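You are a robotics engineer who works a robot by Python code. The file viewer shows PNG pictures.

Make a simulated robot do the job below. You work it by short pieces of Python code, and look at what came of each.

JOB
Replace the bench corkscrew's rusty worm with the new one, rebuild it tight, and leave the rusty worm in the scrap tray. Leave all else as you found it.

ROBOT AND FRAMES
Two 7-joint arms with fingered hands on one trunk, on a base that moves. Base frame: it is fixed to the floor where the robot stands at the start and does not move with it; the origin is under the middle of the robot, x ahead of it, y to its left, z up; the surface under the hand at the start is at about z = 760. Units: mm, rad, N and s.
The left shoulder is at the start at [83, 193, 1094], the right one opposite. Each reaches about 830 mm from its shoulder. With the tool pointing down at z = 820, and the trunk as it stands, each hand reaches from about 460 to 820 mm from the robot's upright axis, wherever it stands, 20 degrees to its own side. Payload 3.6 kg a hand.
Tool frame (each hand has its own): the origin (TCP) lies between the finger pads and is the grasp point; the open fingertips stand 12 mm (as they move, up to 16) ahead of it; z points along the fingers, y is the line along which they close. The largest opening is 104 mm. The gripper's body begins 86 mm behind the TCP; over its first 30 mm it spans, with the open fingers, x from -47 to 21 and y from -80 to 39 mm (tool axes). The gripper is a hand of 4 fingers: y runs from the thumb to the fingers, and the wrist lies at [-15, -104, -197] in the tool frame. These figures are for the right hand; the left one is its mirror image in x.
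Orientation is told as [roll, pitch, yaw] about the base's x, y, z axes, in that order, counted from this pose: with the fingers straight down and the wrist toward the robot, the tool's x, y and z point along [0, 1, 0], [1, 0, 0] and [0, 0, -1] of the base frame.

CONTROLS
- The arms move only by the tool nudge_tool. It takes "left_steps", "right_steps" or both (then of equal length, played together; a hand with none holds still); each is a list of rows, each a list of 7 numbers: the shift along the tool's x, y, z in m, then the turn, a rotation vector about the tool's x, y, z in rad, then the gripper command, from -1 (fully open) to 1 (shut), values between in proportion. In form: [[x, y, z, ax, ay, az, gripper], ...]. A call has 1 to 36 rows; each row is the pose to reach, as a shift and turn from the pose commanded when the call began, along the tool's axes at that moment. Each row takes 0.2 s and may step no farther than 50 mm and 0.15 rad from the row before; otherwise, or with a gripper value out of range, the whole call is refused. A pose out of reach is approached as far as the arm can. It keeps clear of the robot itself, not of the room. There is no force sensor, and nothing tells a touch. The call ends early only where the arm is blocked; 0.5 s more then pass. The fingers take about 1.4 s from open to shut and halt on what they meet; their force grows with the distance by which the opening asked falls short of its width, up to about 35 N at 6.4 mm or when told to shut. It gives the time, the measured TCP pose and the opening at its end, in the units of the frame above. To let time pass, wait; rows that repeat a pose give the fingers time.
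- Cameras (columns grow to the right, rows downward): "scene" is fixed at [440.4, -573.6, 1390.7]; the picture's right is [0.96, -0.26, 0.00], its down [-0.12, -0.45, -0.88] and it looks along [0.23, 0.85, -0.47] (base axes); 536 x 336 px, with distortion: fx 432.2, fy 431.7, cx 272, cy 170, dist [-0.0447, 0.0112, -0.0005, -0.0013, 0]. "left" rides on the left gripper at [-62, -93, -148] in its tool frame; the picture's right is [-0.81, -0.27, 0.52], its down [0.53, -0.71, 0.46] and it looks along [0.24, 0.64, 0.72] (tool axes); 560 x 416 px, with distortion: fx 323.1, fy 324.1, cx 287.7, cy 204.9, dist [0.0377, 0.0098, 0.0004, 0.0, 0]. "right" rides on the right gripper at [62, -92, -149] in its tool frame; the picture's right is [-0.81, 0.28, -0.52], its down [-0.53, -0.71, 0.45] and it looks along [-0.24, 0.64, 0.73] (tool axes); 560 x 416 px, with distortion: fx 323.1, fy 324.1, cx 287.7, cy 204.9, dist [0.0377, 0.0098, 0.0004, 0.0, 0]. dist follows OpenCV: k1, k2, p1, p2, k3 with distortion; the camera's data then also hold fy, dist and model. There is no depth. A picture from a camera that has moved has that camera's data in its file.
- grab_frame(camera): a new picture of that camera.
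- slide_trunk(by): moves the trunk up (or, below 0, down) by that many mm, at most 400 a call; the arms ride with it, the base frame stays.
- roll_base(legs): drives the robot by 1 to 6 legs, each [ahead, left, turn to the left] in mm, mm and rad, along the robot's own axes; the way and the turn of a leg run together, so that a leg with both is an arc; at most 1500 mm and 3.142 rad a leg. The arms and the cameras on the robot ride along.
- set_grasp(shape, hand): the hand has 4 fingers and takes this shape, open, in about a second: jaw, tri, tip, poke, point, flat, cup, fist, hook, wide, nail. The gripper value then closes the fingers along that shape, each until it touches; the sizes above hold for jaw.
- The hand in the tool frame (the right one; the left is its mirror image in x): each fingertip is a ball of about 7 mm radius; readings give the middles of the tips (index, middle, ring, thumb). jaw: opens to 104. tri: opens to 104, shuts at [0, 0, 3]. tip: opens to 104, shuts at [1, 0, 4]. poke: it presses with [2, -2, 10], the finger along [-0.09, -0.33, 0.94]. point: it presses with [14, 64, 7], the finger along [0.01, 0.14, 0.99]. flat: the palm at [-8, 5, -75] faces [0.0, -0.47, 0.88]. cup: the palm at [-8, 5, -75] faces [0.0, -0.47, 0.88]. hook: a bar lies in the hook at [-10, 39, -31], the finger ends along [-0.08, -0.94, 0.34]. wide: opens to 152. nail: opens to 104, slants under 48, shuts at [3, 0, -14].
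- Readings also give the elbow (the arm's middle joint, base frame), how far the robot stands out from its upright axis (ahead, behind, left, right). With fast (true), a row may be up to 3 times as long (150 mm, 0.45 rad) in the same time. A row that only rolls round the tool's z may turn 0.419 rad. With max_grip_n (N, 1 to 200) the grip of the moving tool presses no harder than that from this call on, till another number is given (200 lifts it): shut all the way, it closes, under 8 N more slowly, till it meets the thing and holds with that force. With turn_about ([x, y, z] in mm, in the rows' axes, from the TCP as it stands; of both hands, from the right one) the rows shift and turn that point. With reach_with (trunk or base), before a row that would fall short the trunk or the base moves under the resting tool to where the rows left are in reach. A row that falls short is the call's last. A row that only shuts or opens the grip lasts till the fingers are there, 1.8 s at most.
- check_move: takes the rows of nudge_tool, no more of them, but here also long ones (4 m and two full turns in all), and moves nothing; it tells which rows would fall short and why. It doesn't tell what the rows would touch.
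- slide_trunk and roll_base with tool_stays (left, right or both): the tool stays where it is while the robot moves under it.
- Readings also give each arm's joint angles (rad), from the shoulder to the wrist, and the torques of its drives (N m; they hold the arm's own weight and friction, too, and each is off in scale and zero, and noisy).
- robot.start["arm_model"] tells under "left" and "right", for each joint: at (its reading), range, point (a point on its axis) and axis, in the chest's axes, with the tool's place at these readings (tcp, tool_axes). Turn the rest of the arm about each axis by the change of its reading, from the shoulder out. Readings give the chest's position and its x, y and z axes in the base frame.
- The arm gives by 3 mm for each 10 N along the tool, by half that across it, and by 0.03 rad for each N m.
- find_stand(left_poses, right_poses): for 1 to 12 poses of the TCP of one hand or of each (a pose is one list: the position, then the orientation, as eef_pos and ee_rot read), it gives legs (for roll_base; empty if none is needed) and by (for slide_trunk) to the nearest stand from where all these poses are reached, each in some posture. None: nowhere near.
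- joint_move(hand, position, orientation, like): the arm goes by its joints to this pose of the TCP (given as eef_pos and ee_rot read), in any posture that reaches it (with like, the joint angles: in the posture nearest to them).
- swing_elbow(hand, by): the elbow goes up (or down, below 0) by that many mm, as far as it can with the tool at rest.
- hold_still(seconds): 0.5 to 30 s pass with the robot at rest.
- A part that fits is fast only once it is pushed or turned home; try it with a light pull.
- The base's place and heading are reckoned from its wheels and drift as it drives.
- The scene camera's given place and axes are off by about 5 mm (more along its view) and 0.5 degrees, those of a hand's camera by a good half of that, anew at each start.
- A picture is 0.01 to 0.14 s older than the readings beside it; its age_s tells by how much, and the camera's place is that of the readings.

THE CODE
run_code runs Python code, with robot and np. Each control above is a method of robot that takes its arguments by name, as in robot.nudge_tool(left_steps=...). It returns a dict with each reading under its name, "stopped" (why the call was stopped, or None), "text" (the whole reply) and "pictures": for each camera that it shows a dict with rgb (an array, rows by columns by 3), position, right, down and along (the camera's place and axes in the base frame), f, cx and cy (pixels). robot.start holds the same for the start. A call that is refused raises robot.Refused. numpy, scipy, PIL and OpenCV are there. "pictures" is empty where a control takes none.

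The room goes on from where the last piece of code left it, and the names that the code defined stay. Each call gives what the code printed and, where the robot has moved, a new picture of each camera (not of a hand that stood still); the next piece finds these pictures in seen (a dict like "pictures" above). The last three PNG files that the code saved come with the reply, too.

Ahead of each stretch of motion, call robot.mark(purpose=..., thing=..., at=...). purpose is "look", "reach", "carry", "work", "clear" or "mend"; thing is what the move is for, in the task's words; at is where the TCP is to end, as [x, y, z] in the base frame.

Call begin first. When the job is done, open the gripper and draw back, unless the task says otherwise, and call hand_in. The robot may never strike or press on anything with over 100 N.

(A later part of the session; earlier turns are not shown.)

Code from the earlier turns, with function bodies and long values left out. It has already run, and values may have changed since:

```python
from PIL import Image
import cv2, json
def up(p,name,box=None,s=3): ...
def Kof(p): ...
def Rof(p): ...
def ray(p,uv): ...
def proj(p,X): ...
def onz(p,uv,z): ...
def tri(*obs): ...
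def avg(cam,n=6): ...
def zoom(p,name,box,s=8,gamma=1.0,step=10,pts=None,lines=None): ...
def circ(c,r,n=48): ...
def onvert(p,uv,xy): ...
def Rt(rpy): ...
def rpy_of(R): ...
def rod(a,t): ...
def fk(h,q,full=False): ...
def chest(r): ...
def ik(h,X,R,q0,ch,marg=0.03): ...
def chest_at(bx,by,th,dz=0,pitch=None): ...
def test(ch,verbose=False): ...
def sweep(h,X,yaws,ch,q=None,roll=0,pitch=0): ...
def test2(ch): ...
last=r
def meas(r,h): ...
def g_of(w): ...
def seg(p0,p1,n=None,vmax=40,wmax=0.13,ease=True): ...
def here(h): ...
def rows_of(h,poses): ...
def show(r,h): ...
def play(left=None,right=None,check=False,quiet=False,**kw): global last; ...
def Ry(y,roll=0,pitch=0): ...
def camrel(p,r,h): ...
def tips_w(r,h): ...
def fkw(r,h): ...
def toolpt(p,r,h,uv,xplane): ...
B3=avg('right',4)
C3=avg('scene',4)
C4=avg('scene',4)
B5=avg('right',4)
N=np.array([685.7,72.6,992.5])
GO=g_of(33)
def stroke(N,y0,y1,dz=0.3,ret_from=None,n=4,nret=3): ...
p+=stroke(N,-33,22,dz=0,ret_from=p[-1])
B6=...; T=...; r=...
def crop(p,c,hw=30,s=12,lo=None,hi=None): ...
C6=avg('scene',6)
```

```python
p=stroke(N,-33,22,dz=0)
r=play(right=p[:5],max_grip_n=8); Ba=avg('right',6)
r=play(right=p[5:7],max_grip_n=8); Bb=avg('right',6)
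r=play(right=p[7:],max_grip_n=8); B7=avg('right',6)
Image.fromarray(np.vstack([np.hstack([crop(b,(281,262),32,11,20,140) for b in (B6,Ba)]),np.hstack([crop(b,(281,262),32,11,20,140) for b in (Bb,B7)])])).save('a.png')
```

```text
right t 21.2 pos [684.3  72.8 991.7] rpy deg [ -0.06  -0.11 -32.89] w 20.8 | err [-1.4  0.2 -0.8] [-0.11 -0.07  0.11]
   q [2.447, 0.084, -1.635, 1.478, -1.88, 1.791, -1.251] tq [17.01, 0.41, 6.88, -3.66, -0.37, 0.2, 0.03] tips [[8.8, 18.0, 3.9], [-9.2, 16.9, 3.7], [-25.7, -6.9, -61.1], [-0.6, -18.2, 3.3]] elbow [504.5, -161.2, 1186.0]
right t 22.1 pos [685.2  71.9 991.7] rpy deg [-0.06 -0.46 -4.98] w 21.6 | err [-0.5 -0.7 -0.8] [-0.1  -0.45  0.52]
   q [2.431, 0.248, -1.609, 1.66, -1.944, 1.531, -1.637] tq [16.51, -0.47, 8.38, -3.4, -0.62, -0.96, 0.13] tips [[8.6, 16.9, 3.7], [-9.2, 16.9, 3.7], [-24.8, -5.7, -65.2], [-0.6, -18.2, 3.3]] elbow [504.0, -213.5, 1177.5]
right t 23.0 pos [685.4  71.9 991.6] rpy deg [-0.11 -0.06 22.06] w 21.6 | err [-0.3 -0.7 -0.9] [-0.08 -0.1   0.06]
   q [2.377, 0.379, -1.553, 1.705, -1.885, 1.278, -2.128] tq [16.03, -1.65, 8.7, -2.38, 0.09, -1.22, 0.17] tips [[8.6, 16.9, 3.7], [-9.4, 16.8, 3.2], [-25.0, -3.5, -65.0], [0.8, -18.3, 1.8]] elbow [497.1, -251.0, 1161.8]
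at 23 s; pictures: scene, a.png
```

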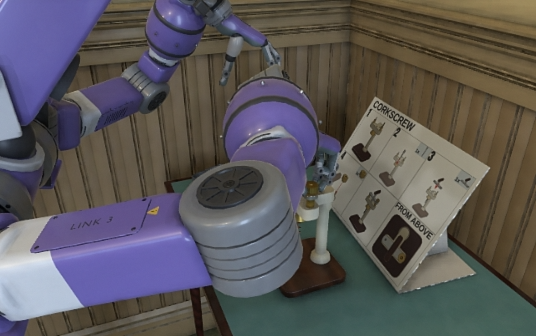

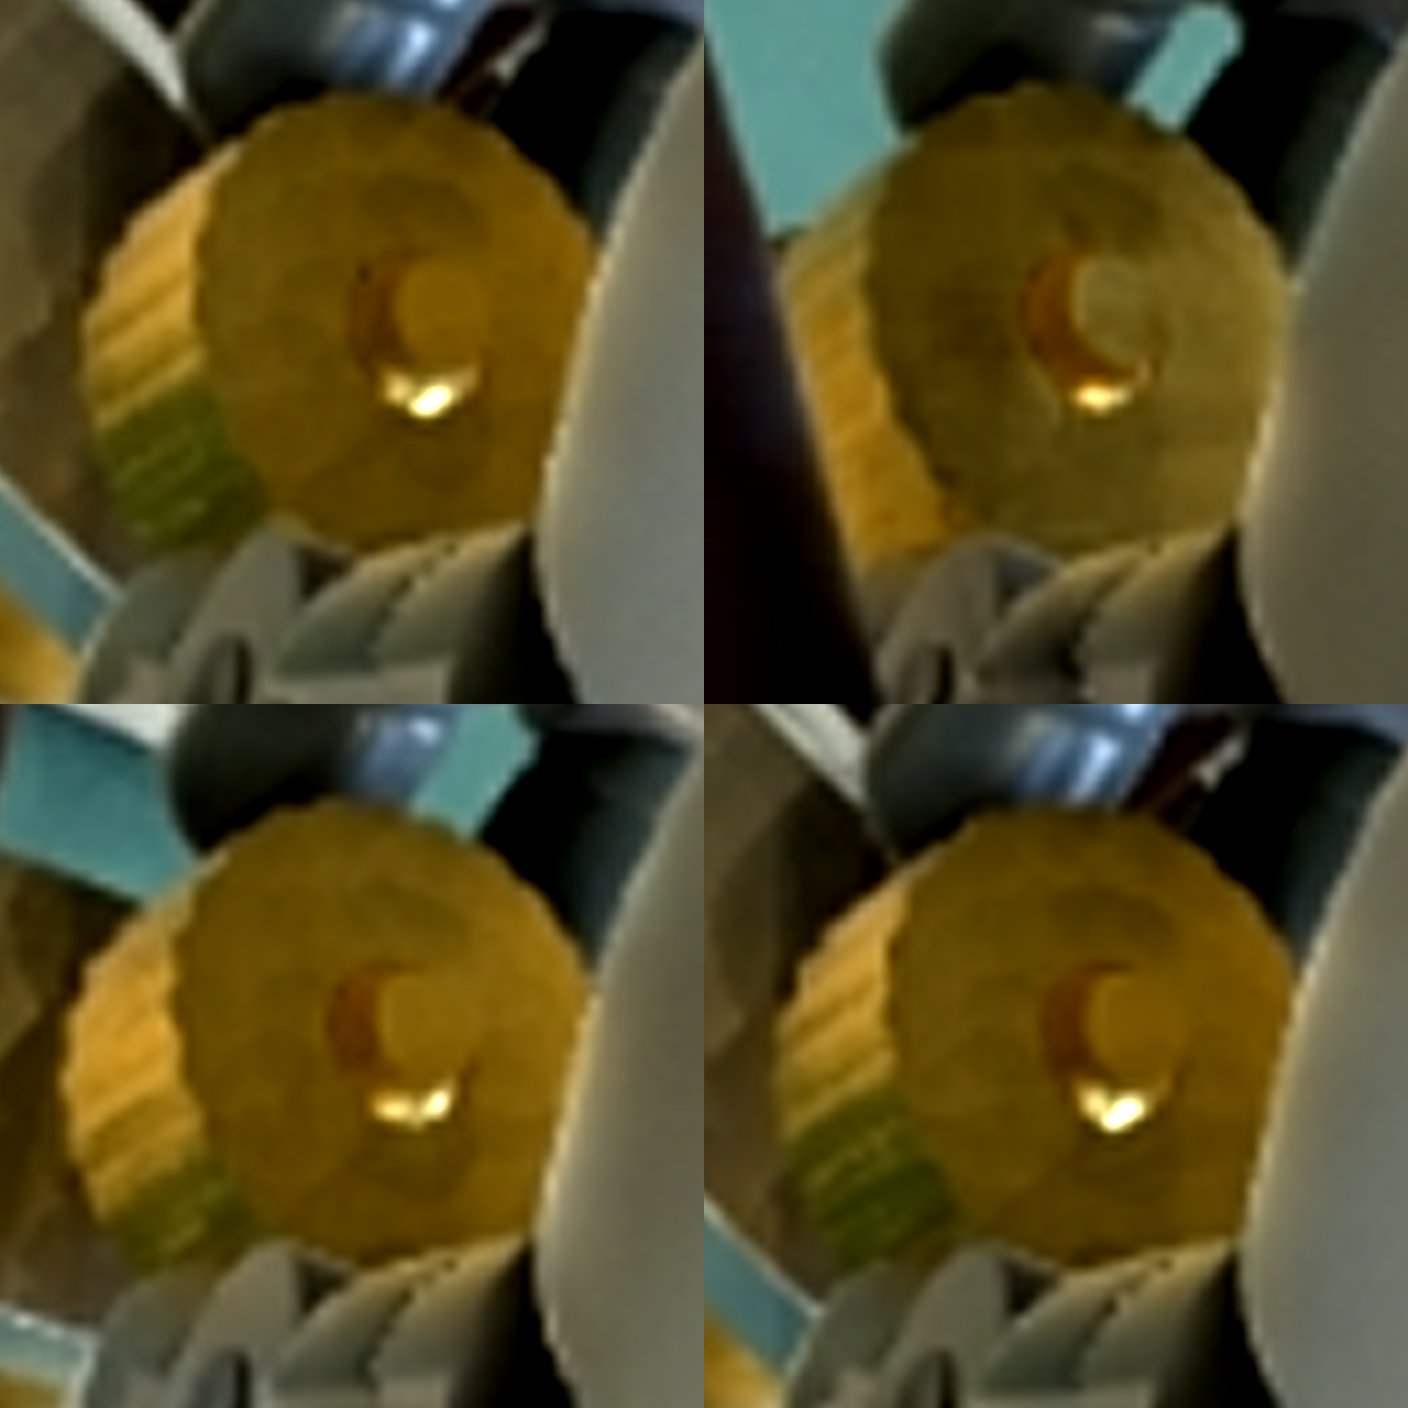

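```python
def shift(a,b,box,mode=cv2.MOTION_TRANSLATION,mask=None,init=(0,0)):
    f=lambda p:cv2.GaussianBlur(cv2.cvtColor(p['rgb'],cv2.COLOR_RGB2GRAY).astype(np.float32),(0,0),.7)
    A=f(a)[box[1]:box[3],box[0]:box[2]];B=f(b)
    W=np.array([[1,0,box[0]+init[0]],[0,1,box[1]+init[1]]],np.float32)
    try: cc,W=cv2.findTransformECC(A,B,W,mode,(3,200,1e-7),None,1)
    except cv2.error as e: return None
    c=np.array([(box[2]-box[0])/2,(box[3]-box[1])/2,1]); return (W@c-c[:2]-box[:2]).round(2),round(cc,3)
for n,bx in dict(nut=(259,246,296,276),nutedge=(260,248,276,272),spacer=(232,274,254,306),head=(215,285,252,320),pin=(135,140,185,185),handle=(170,190,230,255)).items(): print(n,shift(B6,B7,bx))
C7=avg('scene',8)
for n,bx in dict(nut=(306,181,316,194),top=(307,182,315,188),low=(304,197,318,212)).items(): print(n,[shift(C3,c,bx) for c in (C4,C6,C7)])
print(proj(B7,[686,72,993])-proj(B7,[686,72,992]))
```

```text
nut (array([-1.25,  0.8 ]), 0.988)
nutedge (array([-1.04,  0.57]), 0.989)
spacer (array([-0.81,  0.97]), 0.994)
head (array([-0.82,  0.64]), 0.998)
pin (array([-0.63,  0.43]), 0.97)
handle (array([-1.77,  1.06]), 0.997)
nut [(array([-0.21, -0.27]), 0.768), (array([ 0.7 , -0.17]), 0.727), (array([ 0.92, -0.21]), 0.683)]
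top [(array([-0.08, -0.06]), 0.959), (array([ 0.34, -0.07]), 0.975), (array([0.31, 0.01]), 0.958)]
low [(array([ 0.19, -0.38]), 0.981), (array([ 0.12, -0.4 ]), 0.983), (array([ 0.11, -0.36]), 0.981)]
[ 0.92 -0.57]
at 23 s; pictures: none, as the robot has not moved
```

```python
def rise(a,b):
    s={n:shift(a,b,bx) for n,bx in dict(nut=(259,246,296,276),spacer=(232,274,254,306),handle=(170,190,230,255)).items()}
    if any(v is None for v in s.values()): return s
    st=.6*s['spacer'][0]+.4*s['handle'][0]; dd=s['nut'][0]-st
    return 'rise %.2f'%(dd@np.array([.92,-.57])/1.17),dd.round(2),st.round(2),[v[1] for v in s.values()]
hist=[]
def ustroke(dz=2.0):
    p=stroke(N,-33,22,dz=dz)
    X,R,g=here('right')
    p=[(X,R,GO)]+[(X+(N-X)*i/7,Ry(22-55*i/7),GO) for i in range(1,8)]+p[4:5]+[(N+[0,0,dz*i/7],Ry(-33+55*i/7),1.) for i in range(1,8)]
    return p
# a roll with a shift along its own axis: see whether the quick rows are accepted
p=stroke(N,-33,22,dz=2.0)
try: r=play(right=p,max_grip_n=8)
except robot.Refused as e:
    print(e); r=play(right=ustroke(),max_grip_n=8)
b=avg('right',4); hist.append(b); print(rise(B7,b))
zoom(b,'a.png',(220,210,330,320),9,.7)
```

```text
right t 27.3 pos [685.4  72.  991.4] rpy deg [-0.23 -0.23 22.4 ] w 20.4 | err [-0.3 -0.6 -3.1] [-0.13 -0.3   0.4 ]
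   q [2.375, 0.382, -1.559, 1.71, -1.89, 1.271, -2.131] tq [16.83, -0.47, 8.93, -2.3, 0.08, -0.66, 0.04] tips [[8.0, 16.6, 3.6], [-9.8, 17.2, 3.7], [-24.6, -5.7, -64.1], [0.8, -18.0, 2.6]] elbow [498.2, -253.7, 1161.2]
('rise 0.00', array([0.19, 0.29]), array([ 0.43, -0.46]), [0.97, 0.997, 0.997])
at 27 s; pictures: scene, a.png
```

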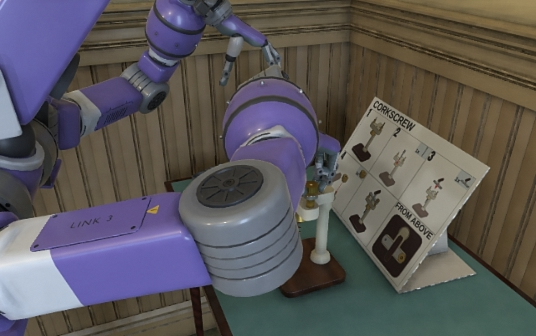

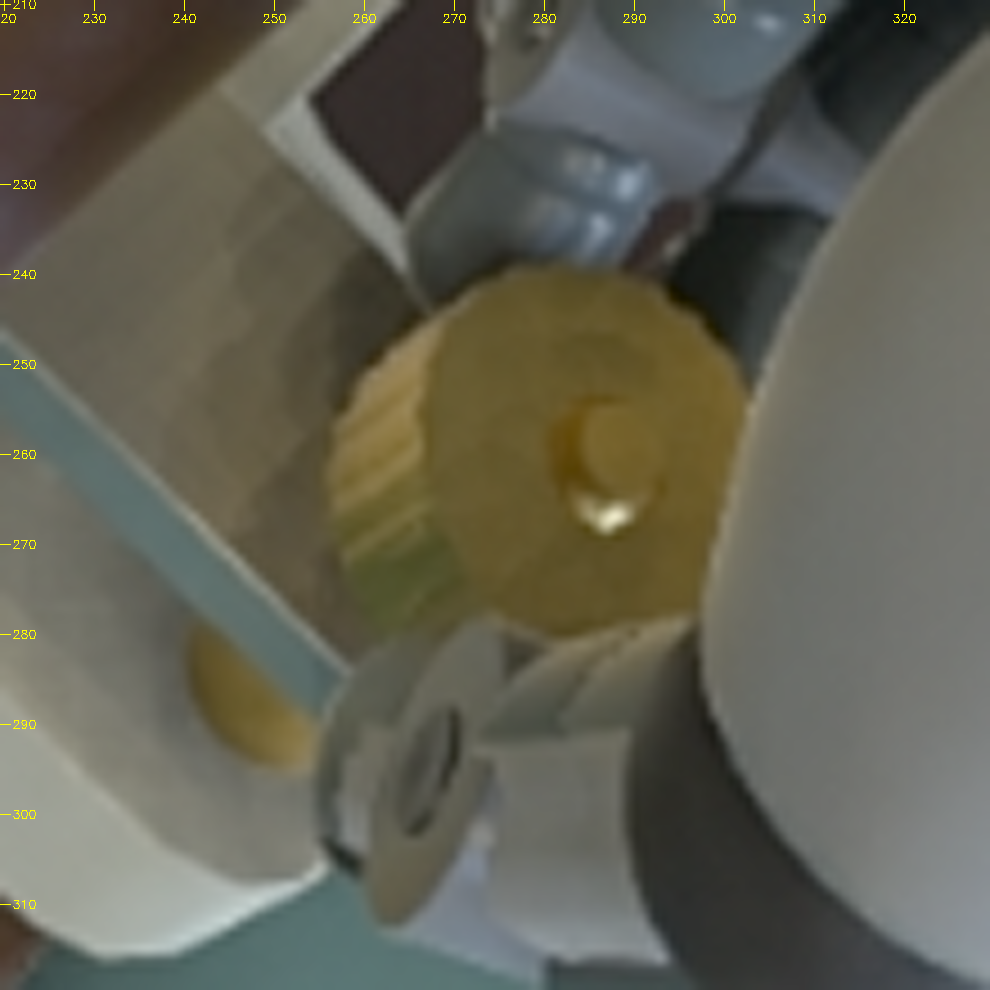

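```python
from scipy.ndimage import map_coordinates
def samp(p,uv,ch=None):
    im=p['rgb'].astype(float); im=im.mean(2) if ch is None else im[...,ch]
    return map_coordinates(im,[uv[...,1],uv[...,0]],order=3,mode='nearest')
def nutc(p,ref=B7,c0=(286.2,260.6)):
    s=shift(ref,p,(259,246,296,276))[0]; return np.array(c0)+s
import matplotlib; matplotlib.use('Agg'); import matplotlib.pyplot as plt
fig,ax=plt.subplots(6,1,figsize=(14,12))
for a_,(n,p,y) in zip(ax,[('B5',B5,17.8),('B6',B6,22),('Ba',Ba,-32.9),('Bb',Bb,-5),('B7',B7,22.06),('h0',hist[0],22.4)]):
    c=nutc(p) if n!='B5' else np.array([279.5,258.7]); X=onz(p,c,993)
    th=np.deg2rad(np.arange(70,200,.5)+y)
    rowsI=[]
    for rr,zz in [(r_,0) for r_ in np.arange(10,13,.15)]+[(12.8,z_) for z_ in np.arange(0,15,.4)]:
        Pp=X+np.c_[rr*np.cos(th),rr*np.sin(th),-zz+0*th]; rowsI.append(samp(p,proj(p,Pp),0))
    I=np.array(rowsI); from scipy.ndimage import gaussian_filter1d as gf
    a_.imshow(I-gf(I,20,axis=1),extent=(70,200,1,0),aspect='auto',cmap='gray',vmin=-6,vmax=6); a_.set_ylabel(n)
plt.tight_layout(); plt.savefig('a.png')
```

```text
Traceback (most recent call last):
  File "code23", line 8, in <module>
    import matplotlib; matplotlib.use('Agg'); import matplotlib.pyplot as plt
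    ^^^^^^^^^^^^^^^^^
ModuleNotFoundError: No module named 'matplotlib'
at 27 s; pictures: none, as the robot has not moved
```

```python
from scipy.ndimage import gaussian_filter1d as gf
def knurl(items):
    out=[]
    for n,p,y,c in items:
        c=nutc(p) if c is None else np.array(c); X=onz(p,c,993)
        th=np.deg2rad(np.arange(70,200,.1)+y); rowsI=[]
        for rr,zz in [(r_,0) for r_ in np.arange(10,13,.05)]+[(12.8,z_) for z_ in np.arange(0,15,.12)]:
            Pp=X+np.c_[rr*np.cos(th),rr*np.sin(th),-zz+0*th]; rowsI.append(samp(p,proj(p,Pp),0))
        I=np.array(rowsI); J=np.clip(128+(I-gf(I,100,axis=1))*18,0,255).astype(np.uint8)
        J=cv2.cvtColor(J,cv2.COLOR_GRAY2RGB); cv2.putText(J,n,(5,20),0,.7,(255,255,0),2)
        for k in range(0,1300,100): cv2.line(J,(k,0),(k,8),(255,0,0),2)
        out.append(J)
    Image.fromarray(np.vstack(out)).save('a.png')
knurl([('B5',B5,17.8,(279.5,258.7)),('B6',B6,22,None),('Ba',Ba,-32.9,None),('Bb',Bb,-5,None),('B7',B7,22.06,None),('h0',hist[0],22.4,None)])
```

```text
at 27 s; pictures: a.png
```

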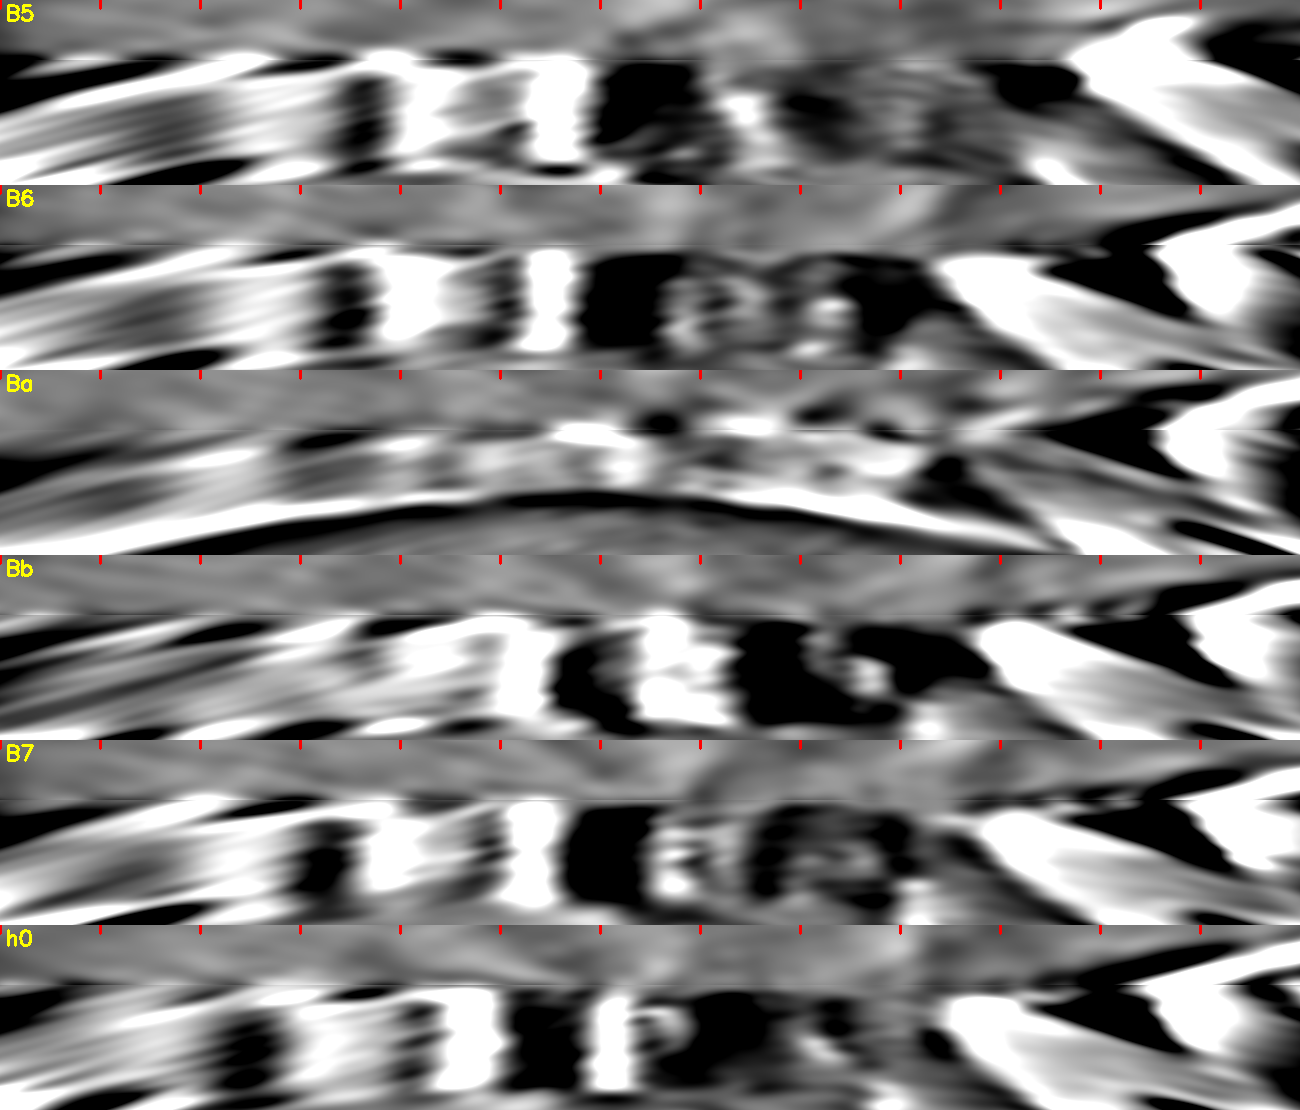

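```python
robot.mark(purpose='work',thing="unscrew the corkscrew's nut",at=N.tolist())
def run_un(k):
    for i in range(k):
        r=play(right=stroke(N,-34,24,dz=2.0),max_grip_n=8,quiet=True)
        b=avg('right',3); hist.append(b); s=rise(hist[-2],b); s0=rise(hist[1] if len(hist)>2 else hist[0],b)
        print(len(hist),r['time'],r['right_eef_pos'],r['right_width'],s[0] if not isinstance(s,dict) else s,s0)
        if r['stopped'] or isinstance(s,dict) or float(s[0].split()[1])>.9: break
    zoom(b,'a.png',(220,210,330,320),9,.7)
run_un(3)
```

```text
Traceback (most recent call last):
  File "code25", line 10, in <module>
    run_un(3)
    ~~~~~~^^^
  File "code25", line 5, in run_un
    r=play(right=stroke(N,-34,24,dz=2.0),max_grip_n=8,quiet=True)
  File "code11", line 35, in play
    r=robot.nudge_tool(**a,**kw); last=r; LOG.append(r)
Refused: row 2 steps farther than a row can; nothing moved
at 27 s; pictures: scene
```

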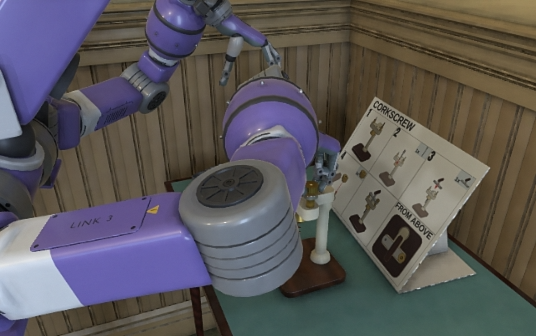

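```python
def stroke(N,y0,y1,dz=0.,ret_from=None,n=4,nret=4):
    X,R,g=here('right') if ret_from is None else ret_from
    ycur=np.rad2deg(rpy_of(R)[2]); p=[(X,R,GO)]
    for i in range(1,nret+1): p.append((X+(N-X)*i/nret,Ry(ycur+(y0-ycur)*i/nret),GO))
    p.append((N,Ry(y0),1.))
    for i in range(1,n+1): p.append((N+[0,0,dz*i/n],Ry(y0+(y1-y0)*i/n),1.))
    return p
run_un(3)
```

```text
2 31.4 [684.4, 72.2, 992.1] 23.3 rise -1.15 ('rise -1.15', array([-0.33,  1.83]), array([ 1.42, -2.8 ]), [0.961, 0.994, 0.982])
3 35.7 [682.9, 70.7, 991.7] 18.3 rise 0.28 ('rise 0.28', array([ 0.21, -0.25]), array([-1.38, -0.57]), [0.969, 0.997, 0.995])
4 40.0 [686.3, 72.1, 991.7] 20.4 rise 0.01 ('rise 0.22', array([ 0.16, -0.19]), array([-1.52, -0.25]), [0.93, 0.998, 0.996])
at 40 s; pictures: scene, a.png
```

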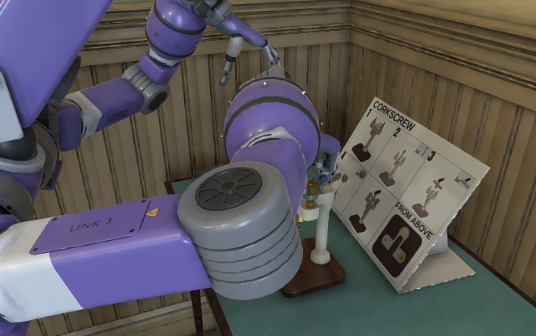

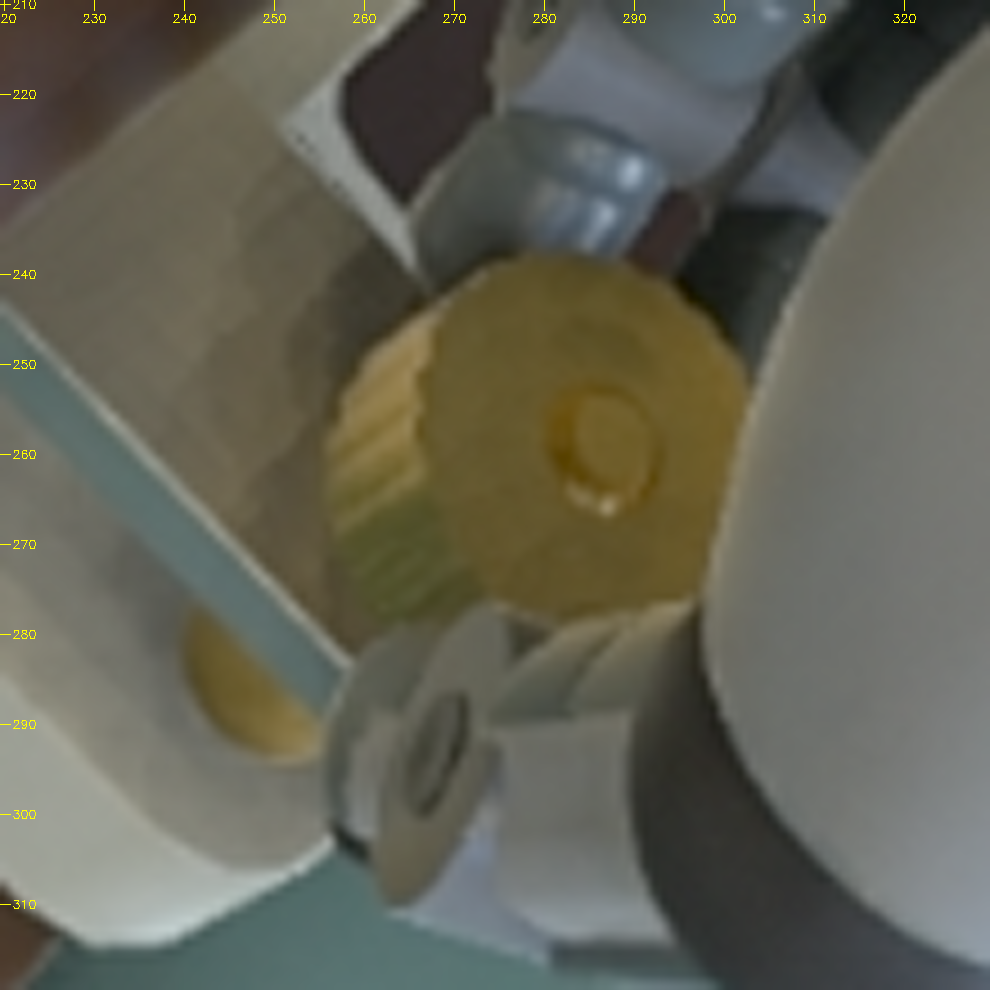

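```python
N=np.array([685.7,72.6,993.0])
run_un(3)
Image.fromarray(np.hstack([crop(b,(284,260),25,9,20,140) for b in hist[-3:]])).save('b.png')
```

```text
5 44.1 [685.6, 71.7, 991.4] 18.8 rise 0.44 ('rise 0.57', array([ 0.55, -0.29]), array([-2.52,  0.25]), [0.933, 0.995, 0.995])
6 48.5 [682.6, 73.0, 991.7] 19.6 rise 0.10 ('rise 0.84', array([ 0.5 , -0.91]), array([-0.39,  1.59]), [0.908, 0.996, 0.996])
7 53.1 [682.3, 72.6, 991.9] 21.7 rise -0.08 ('rise 0.63', array([ 0.51, -0.47]), array([-0.54,  0.78]), [0.887, 0.997, 0.998])
at 53 s; pictures: scene, a.png, b.png
```

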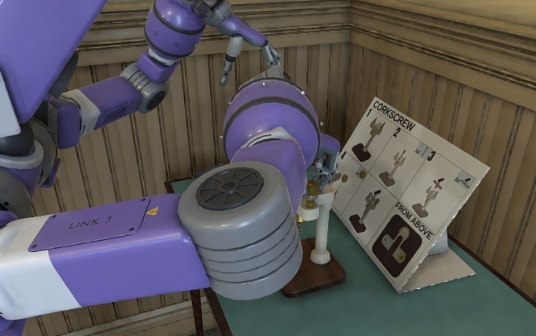

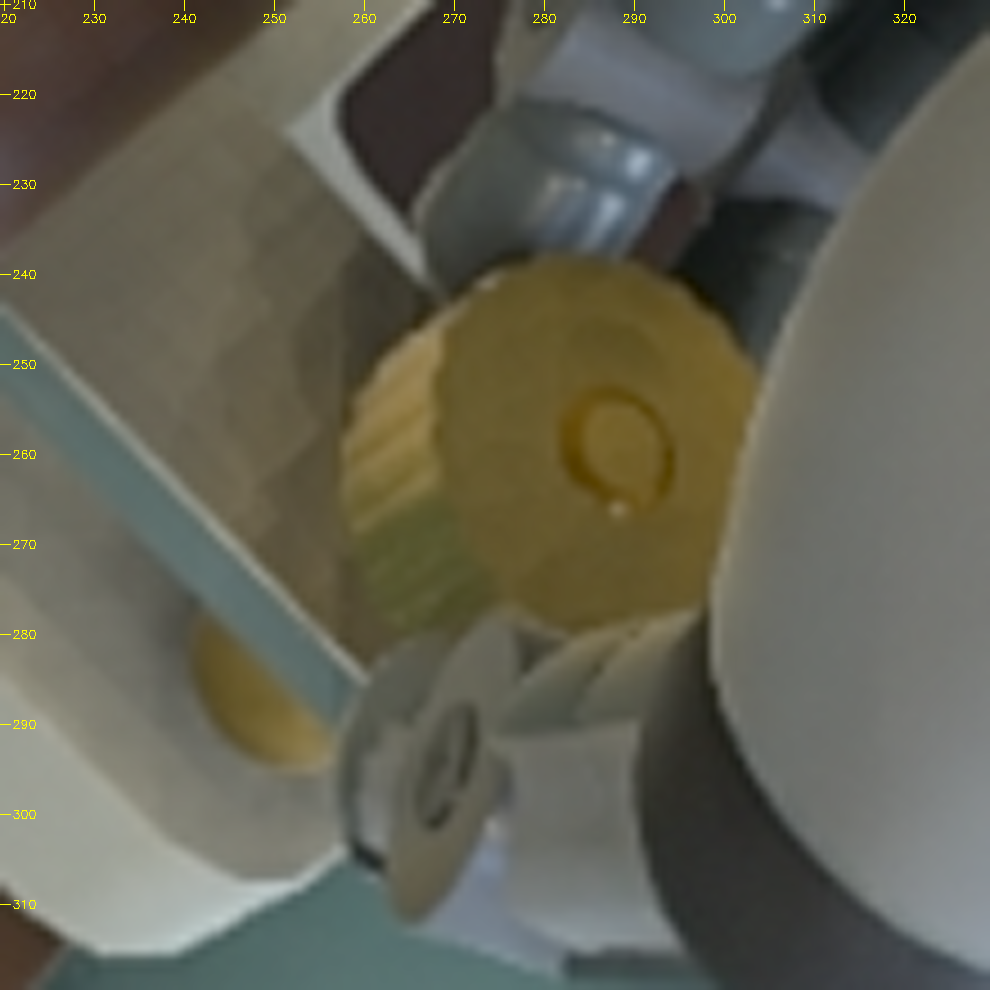

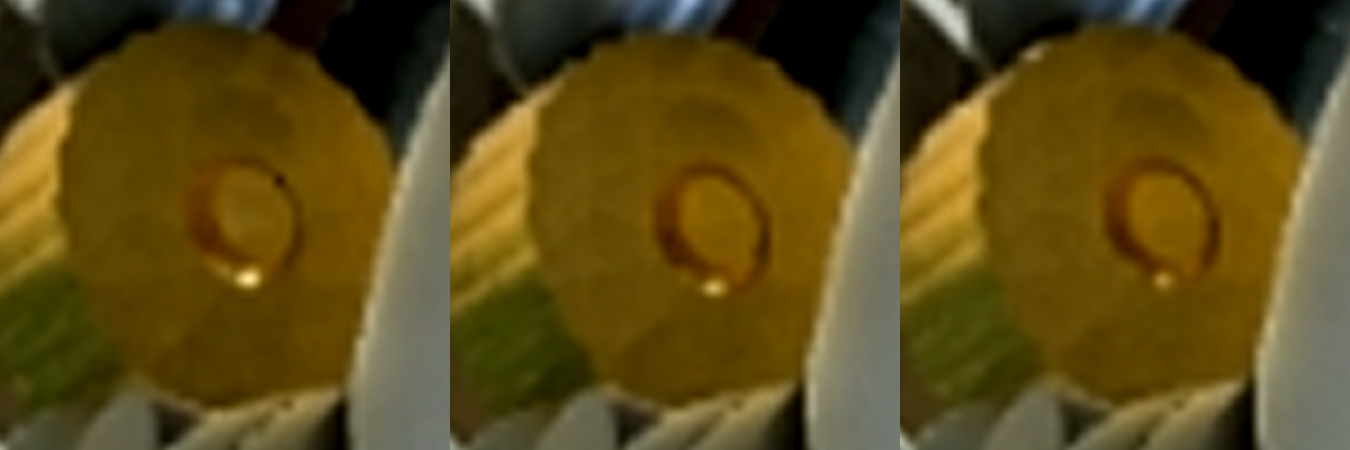

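```python
N=np.array([685.7,72.6,993.5])
run_un(3)
Image.fromarray(np.hstack([crop(b,(284,260),25,9,20,140) for b in hist[-3:]])).save('b.png')
```

```text
8 57.8 [685.8, 71.7, 993.1] 22.3 rise 0.30 ('rise 0.76', array([ 0.67, -0.48]), array([-1.43,  1.69]), [0.876, 0.996, 0.996])
9 62.3 [684.9, 71.0, 992.9] 19.8 rise 0.07 ('rise 0.72', array([ 0.69, -0.36]), array([-2.54,  0.81]), [0.868, 0.994, 0.996])
10 66.8 [685.0, 72.7, 991.9] 20.7 rise 0.22 ('rise 1.36', array([ 1.  , -1.17]), array([-2.24,  2.35]), [0.842, 0.994, 0.995])
at 67 s; pictures: scene, a.png, b.png
```

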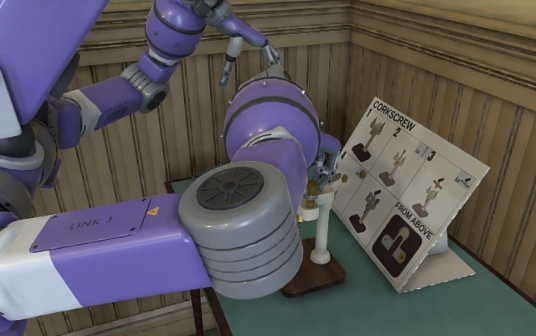

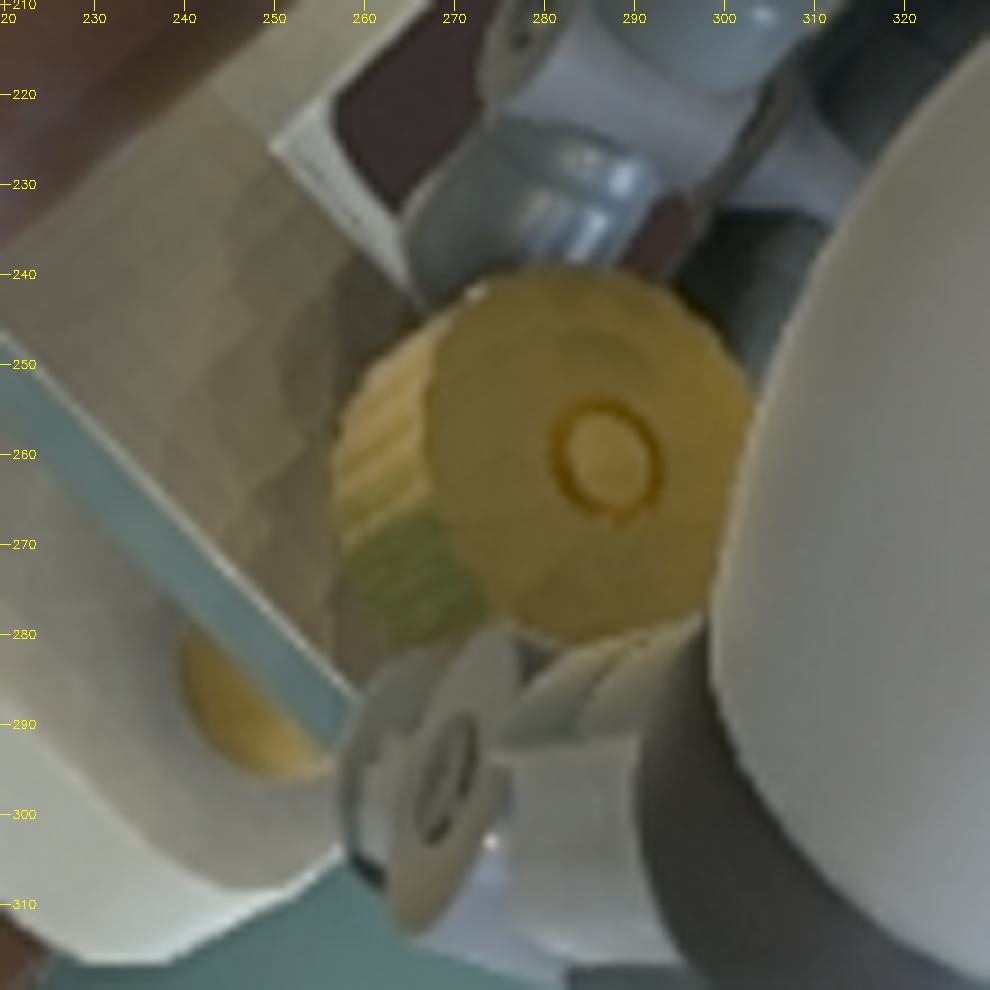

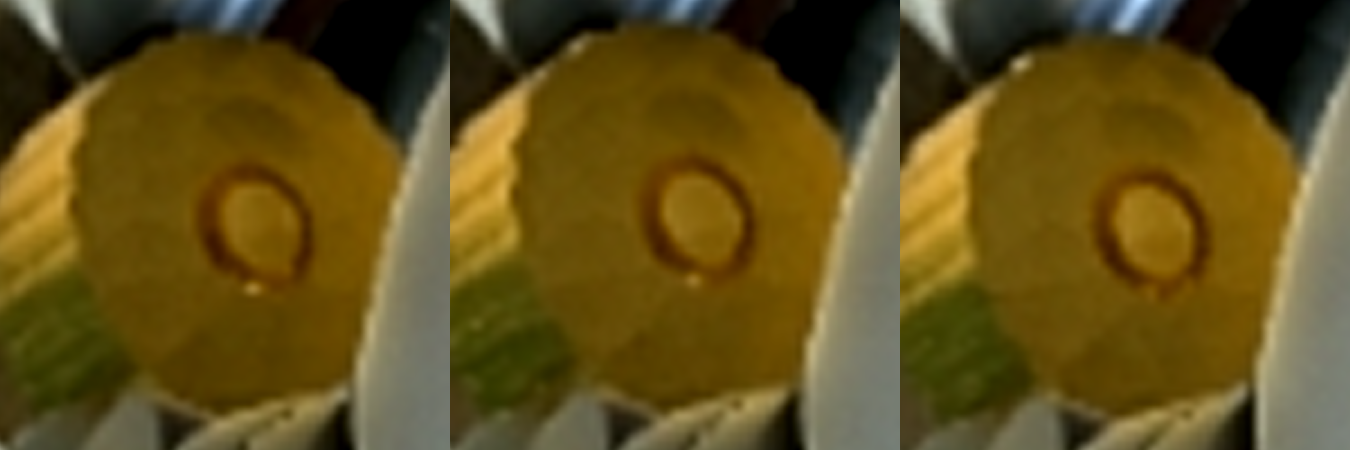

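```python
N=np.array([685.7,72.6,994.0])
run_un(6)
Image.fromarray(np.hstack([crop(b,(284,260),25,9,20,140) for b in hist[-3:]])).save('b.png')
```

```text
11 71.3 [684.4, 72.1, 993.0] 19.6 rise -0.29 ('rise 1.11', array([ 0.85, -0.9 ]), array([-1.24,  0.98]), [0.83, 0.995, 0.997])
12 75.8 [684.7, 71.7, 992.6] 21.2 rise 0.45 ('rise 1.15', array([ 1.08, -0.62]), array([-1.94,  0.67]), [0.827, 0.996, 0.995])
13 79.9 [684.7, 72.1, 993.1] 19.5 rise 0.09 ('rise 1.28', array([ 1.1 , -0.85]), array([-1.65,  1.59]), [0.826, 0.994, 0.996])
14 84.4 [684.4, 71.8, 993.1] 21.3 rise 0.20 ('rise 1.37', array([ 1.32, -0.69]), array([-2.65,  0.63]), [0.835, 0.995, 0.996])
15 88.9 [684.1, 74.1, 995.1] 22.0 rise 0.66 ('rise 2.50', array([ 1.82, -2.2 ]), array([-1.88,  2.35]), [0.675, 0.994, 0.993])
16 93.4 [684.4, 71.4, 995.6] 21.0 rise -0.64 ('rise 1.96', array([ 1.57, -1.5 ]), array([-3.44,  1.93]), [0.771, 0.995, 0.993])
at 93 s; pictures: scene, a.png, b.png
```

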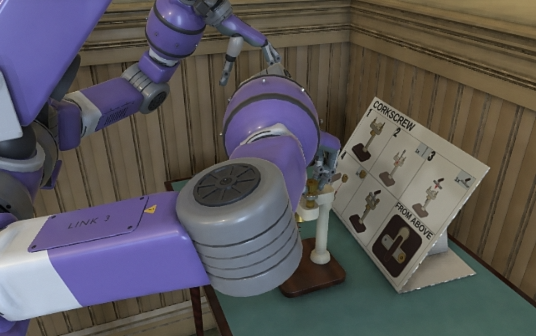

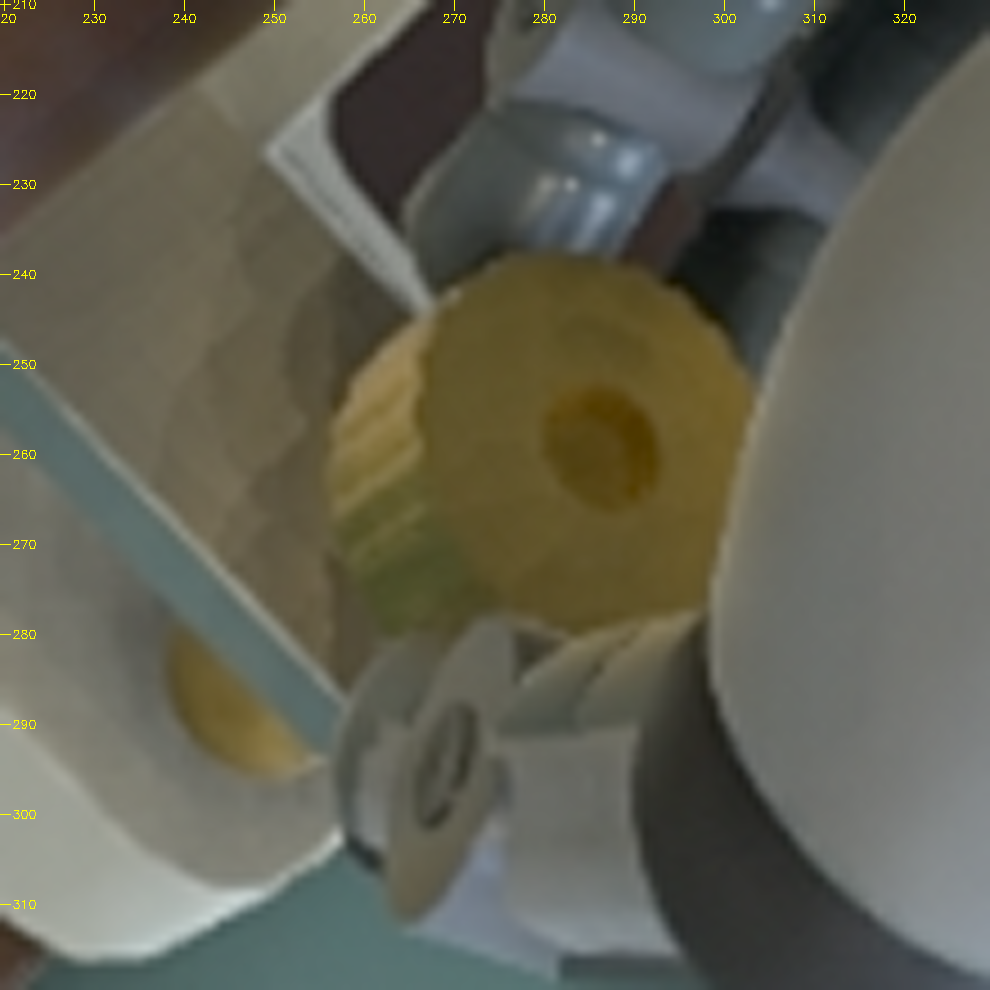

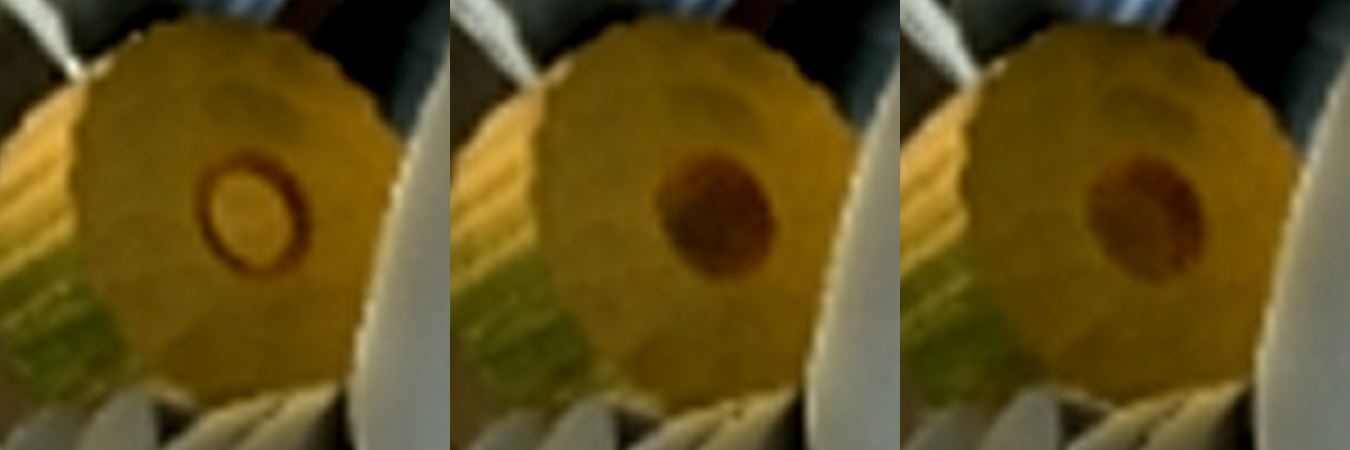

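```python
NUT_FREE=here('right'); NUT_IMG=hist[-1]; NUT_R=last
robot.mark(purpose='carry',thing="corkscrew's nut",at=[640,-70,1060])
X,R,g=here('right')
r=play(right=[(X+[0,0,z],R,1.) for z in (4,10,17,26)],max_grip_n=8)
B8=avg('right',6)
zoom(B8,'a.png',(200,210,330,340),9,.7)
C8=avg('scene',6); zoom(C8,'b.png',(285,150,345,215),14,.7,step=5)
```

```text
right t 94.7 pos [ 681.6   72.3 1022.6] rpy deg [-0.11 -0.11 24.24] w 20.2 | err [-4.1 -0.3  0.6] [-0.06 -0.15  0.24]
   q [2.436, 0.38, -1.534, 1.679, -1.803, 1.281, -2.199] tq [17.04, -0.28, 8.06, -4.27, -0.43, -0.29, 0.08] tips [[7.8, 17.8, 4.0], [-8.8, 15.6, 3.8], [-24.9, -4.6, -64.9], [0.4, -17.6, 2.7]] elbow [494.9, -251.7, 1176.0]
at 95 s; pictures: scene, right, a.png, b.png
```

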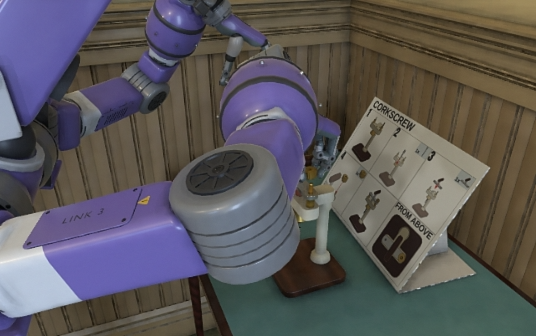

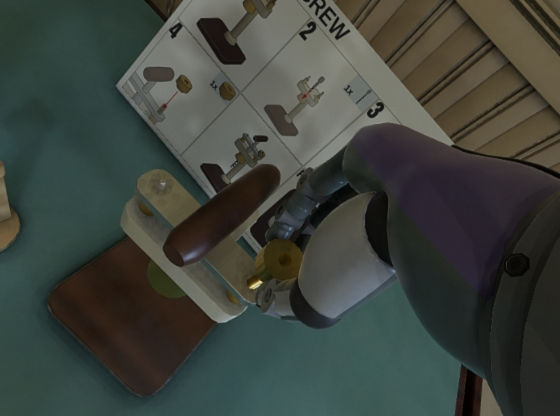

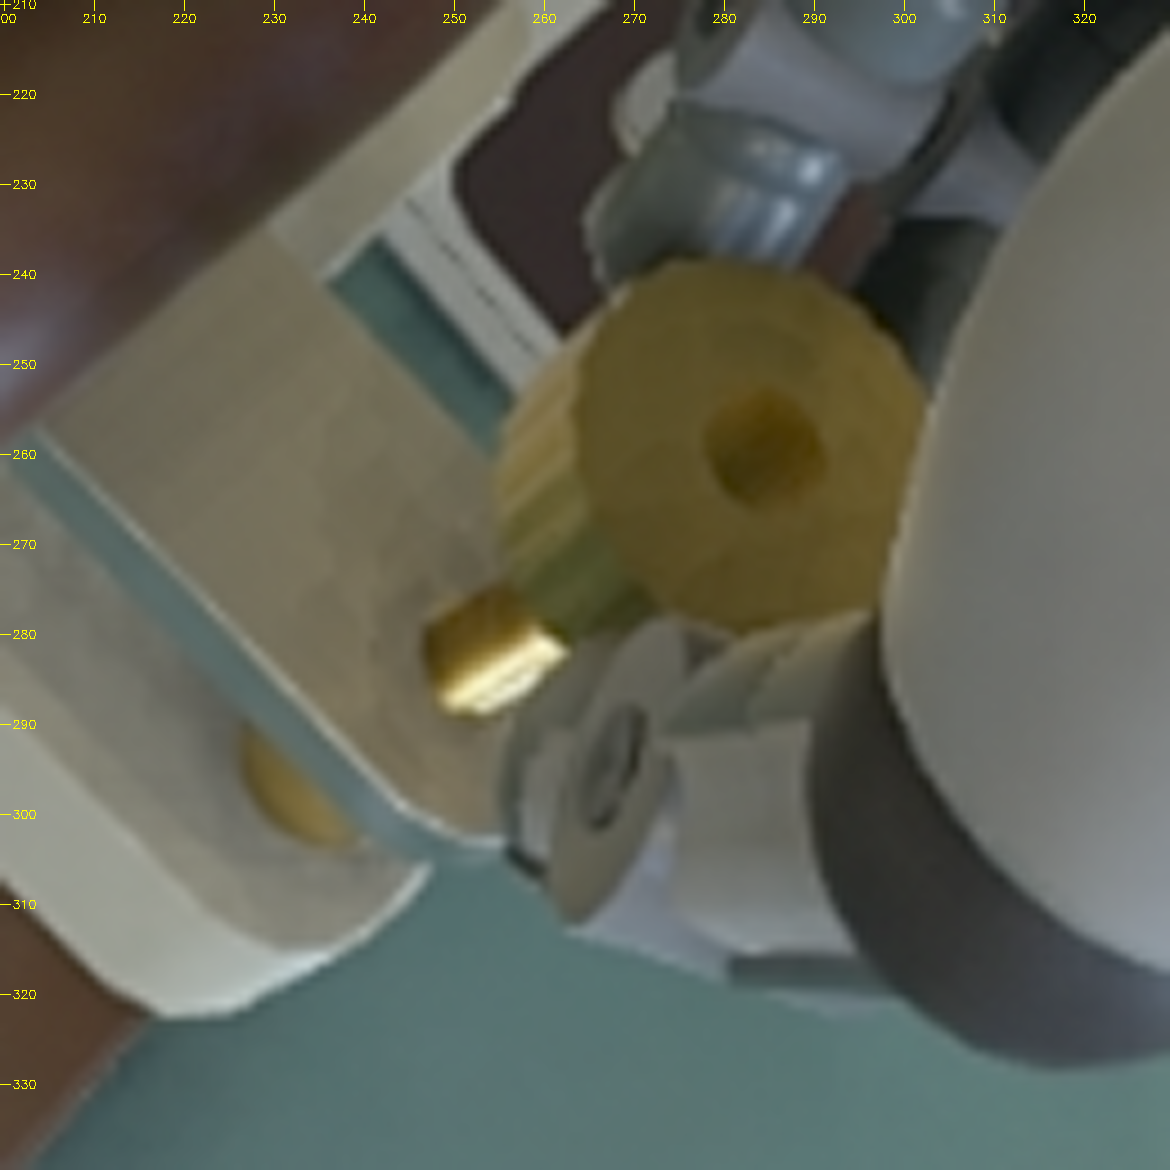

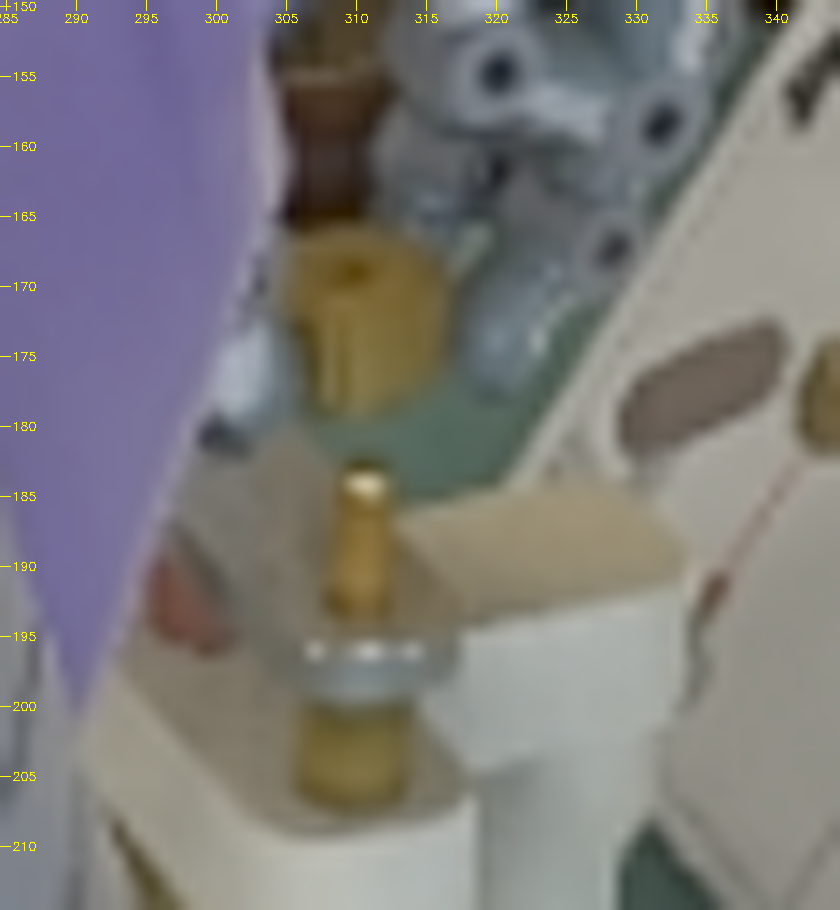

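```python
zoom(B7,'a.png',(115,125,315,260),7,.7)
zoom(B3,'b.png',(50,150,280,380),6,.7)
```

```text
at 95 s; pictures: a.png, b.png
```

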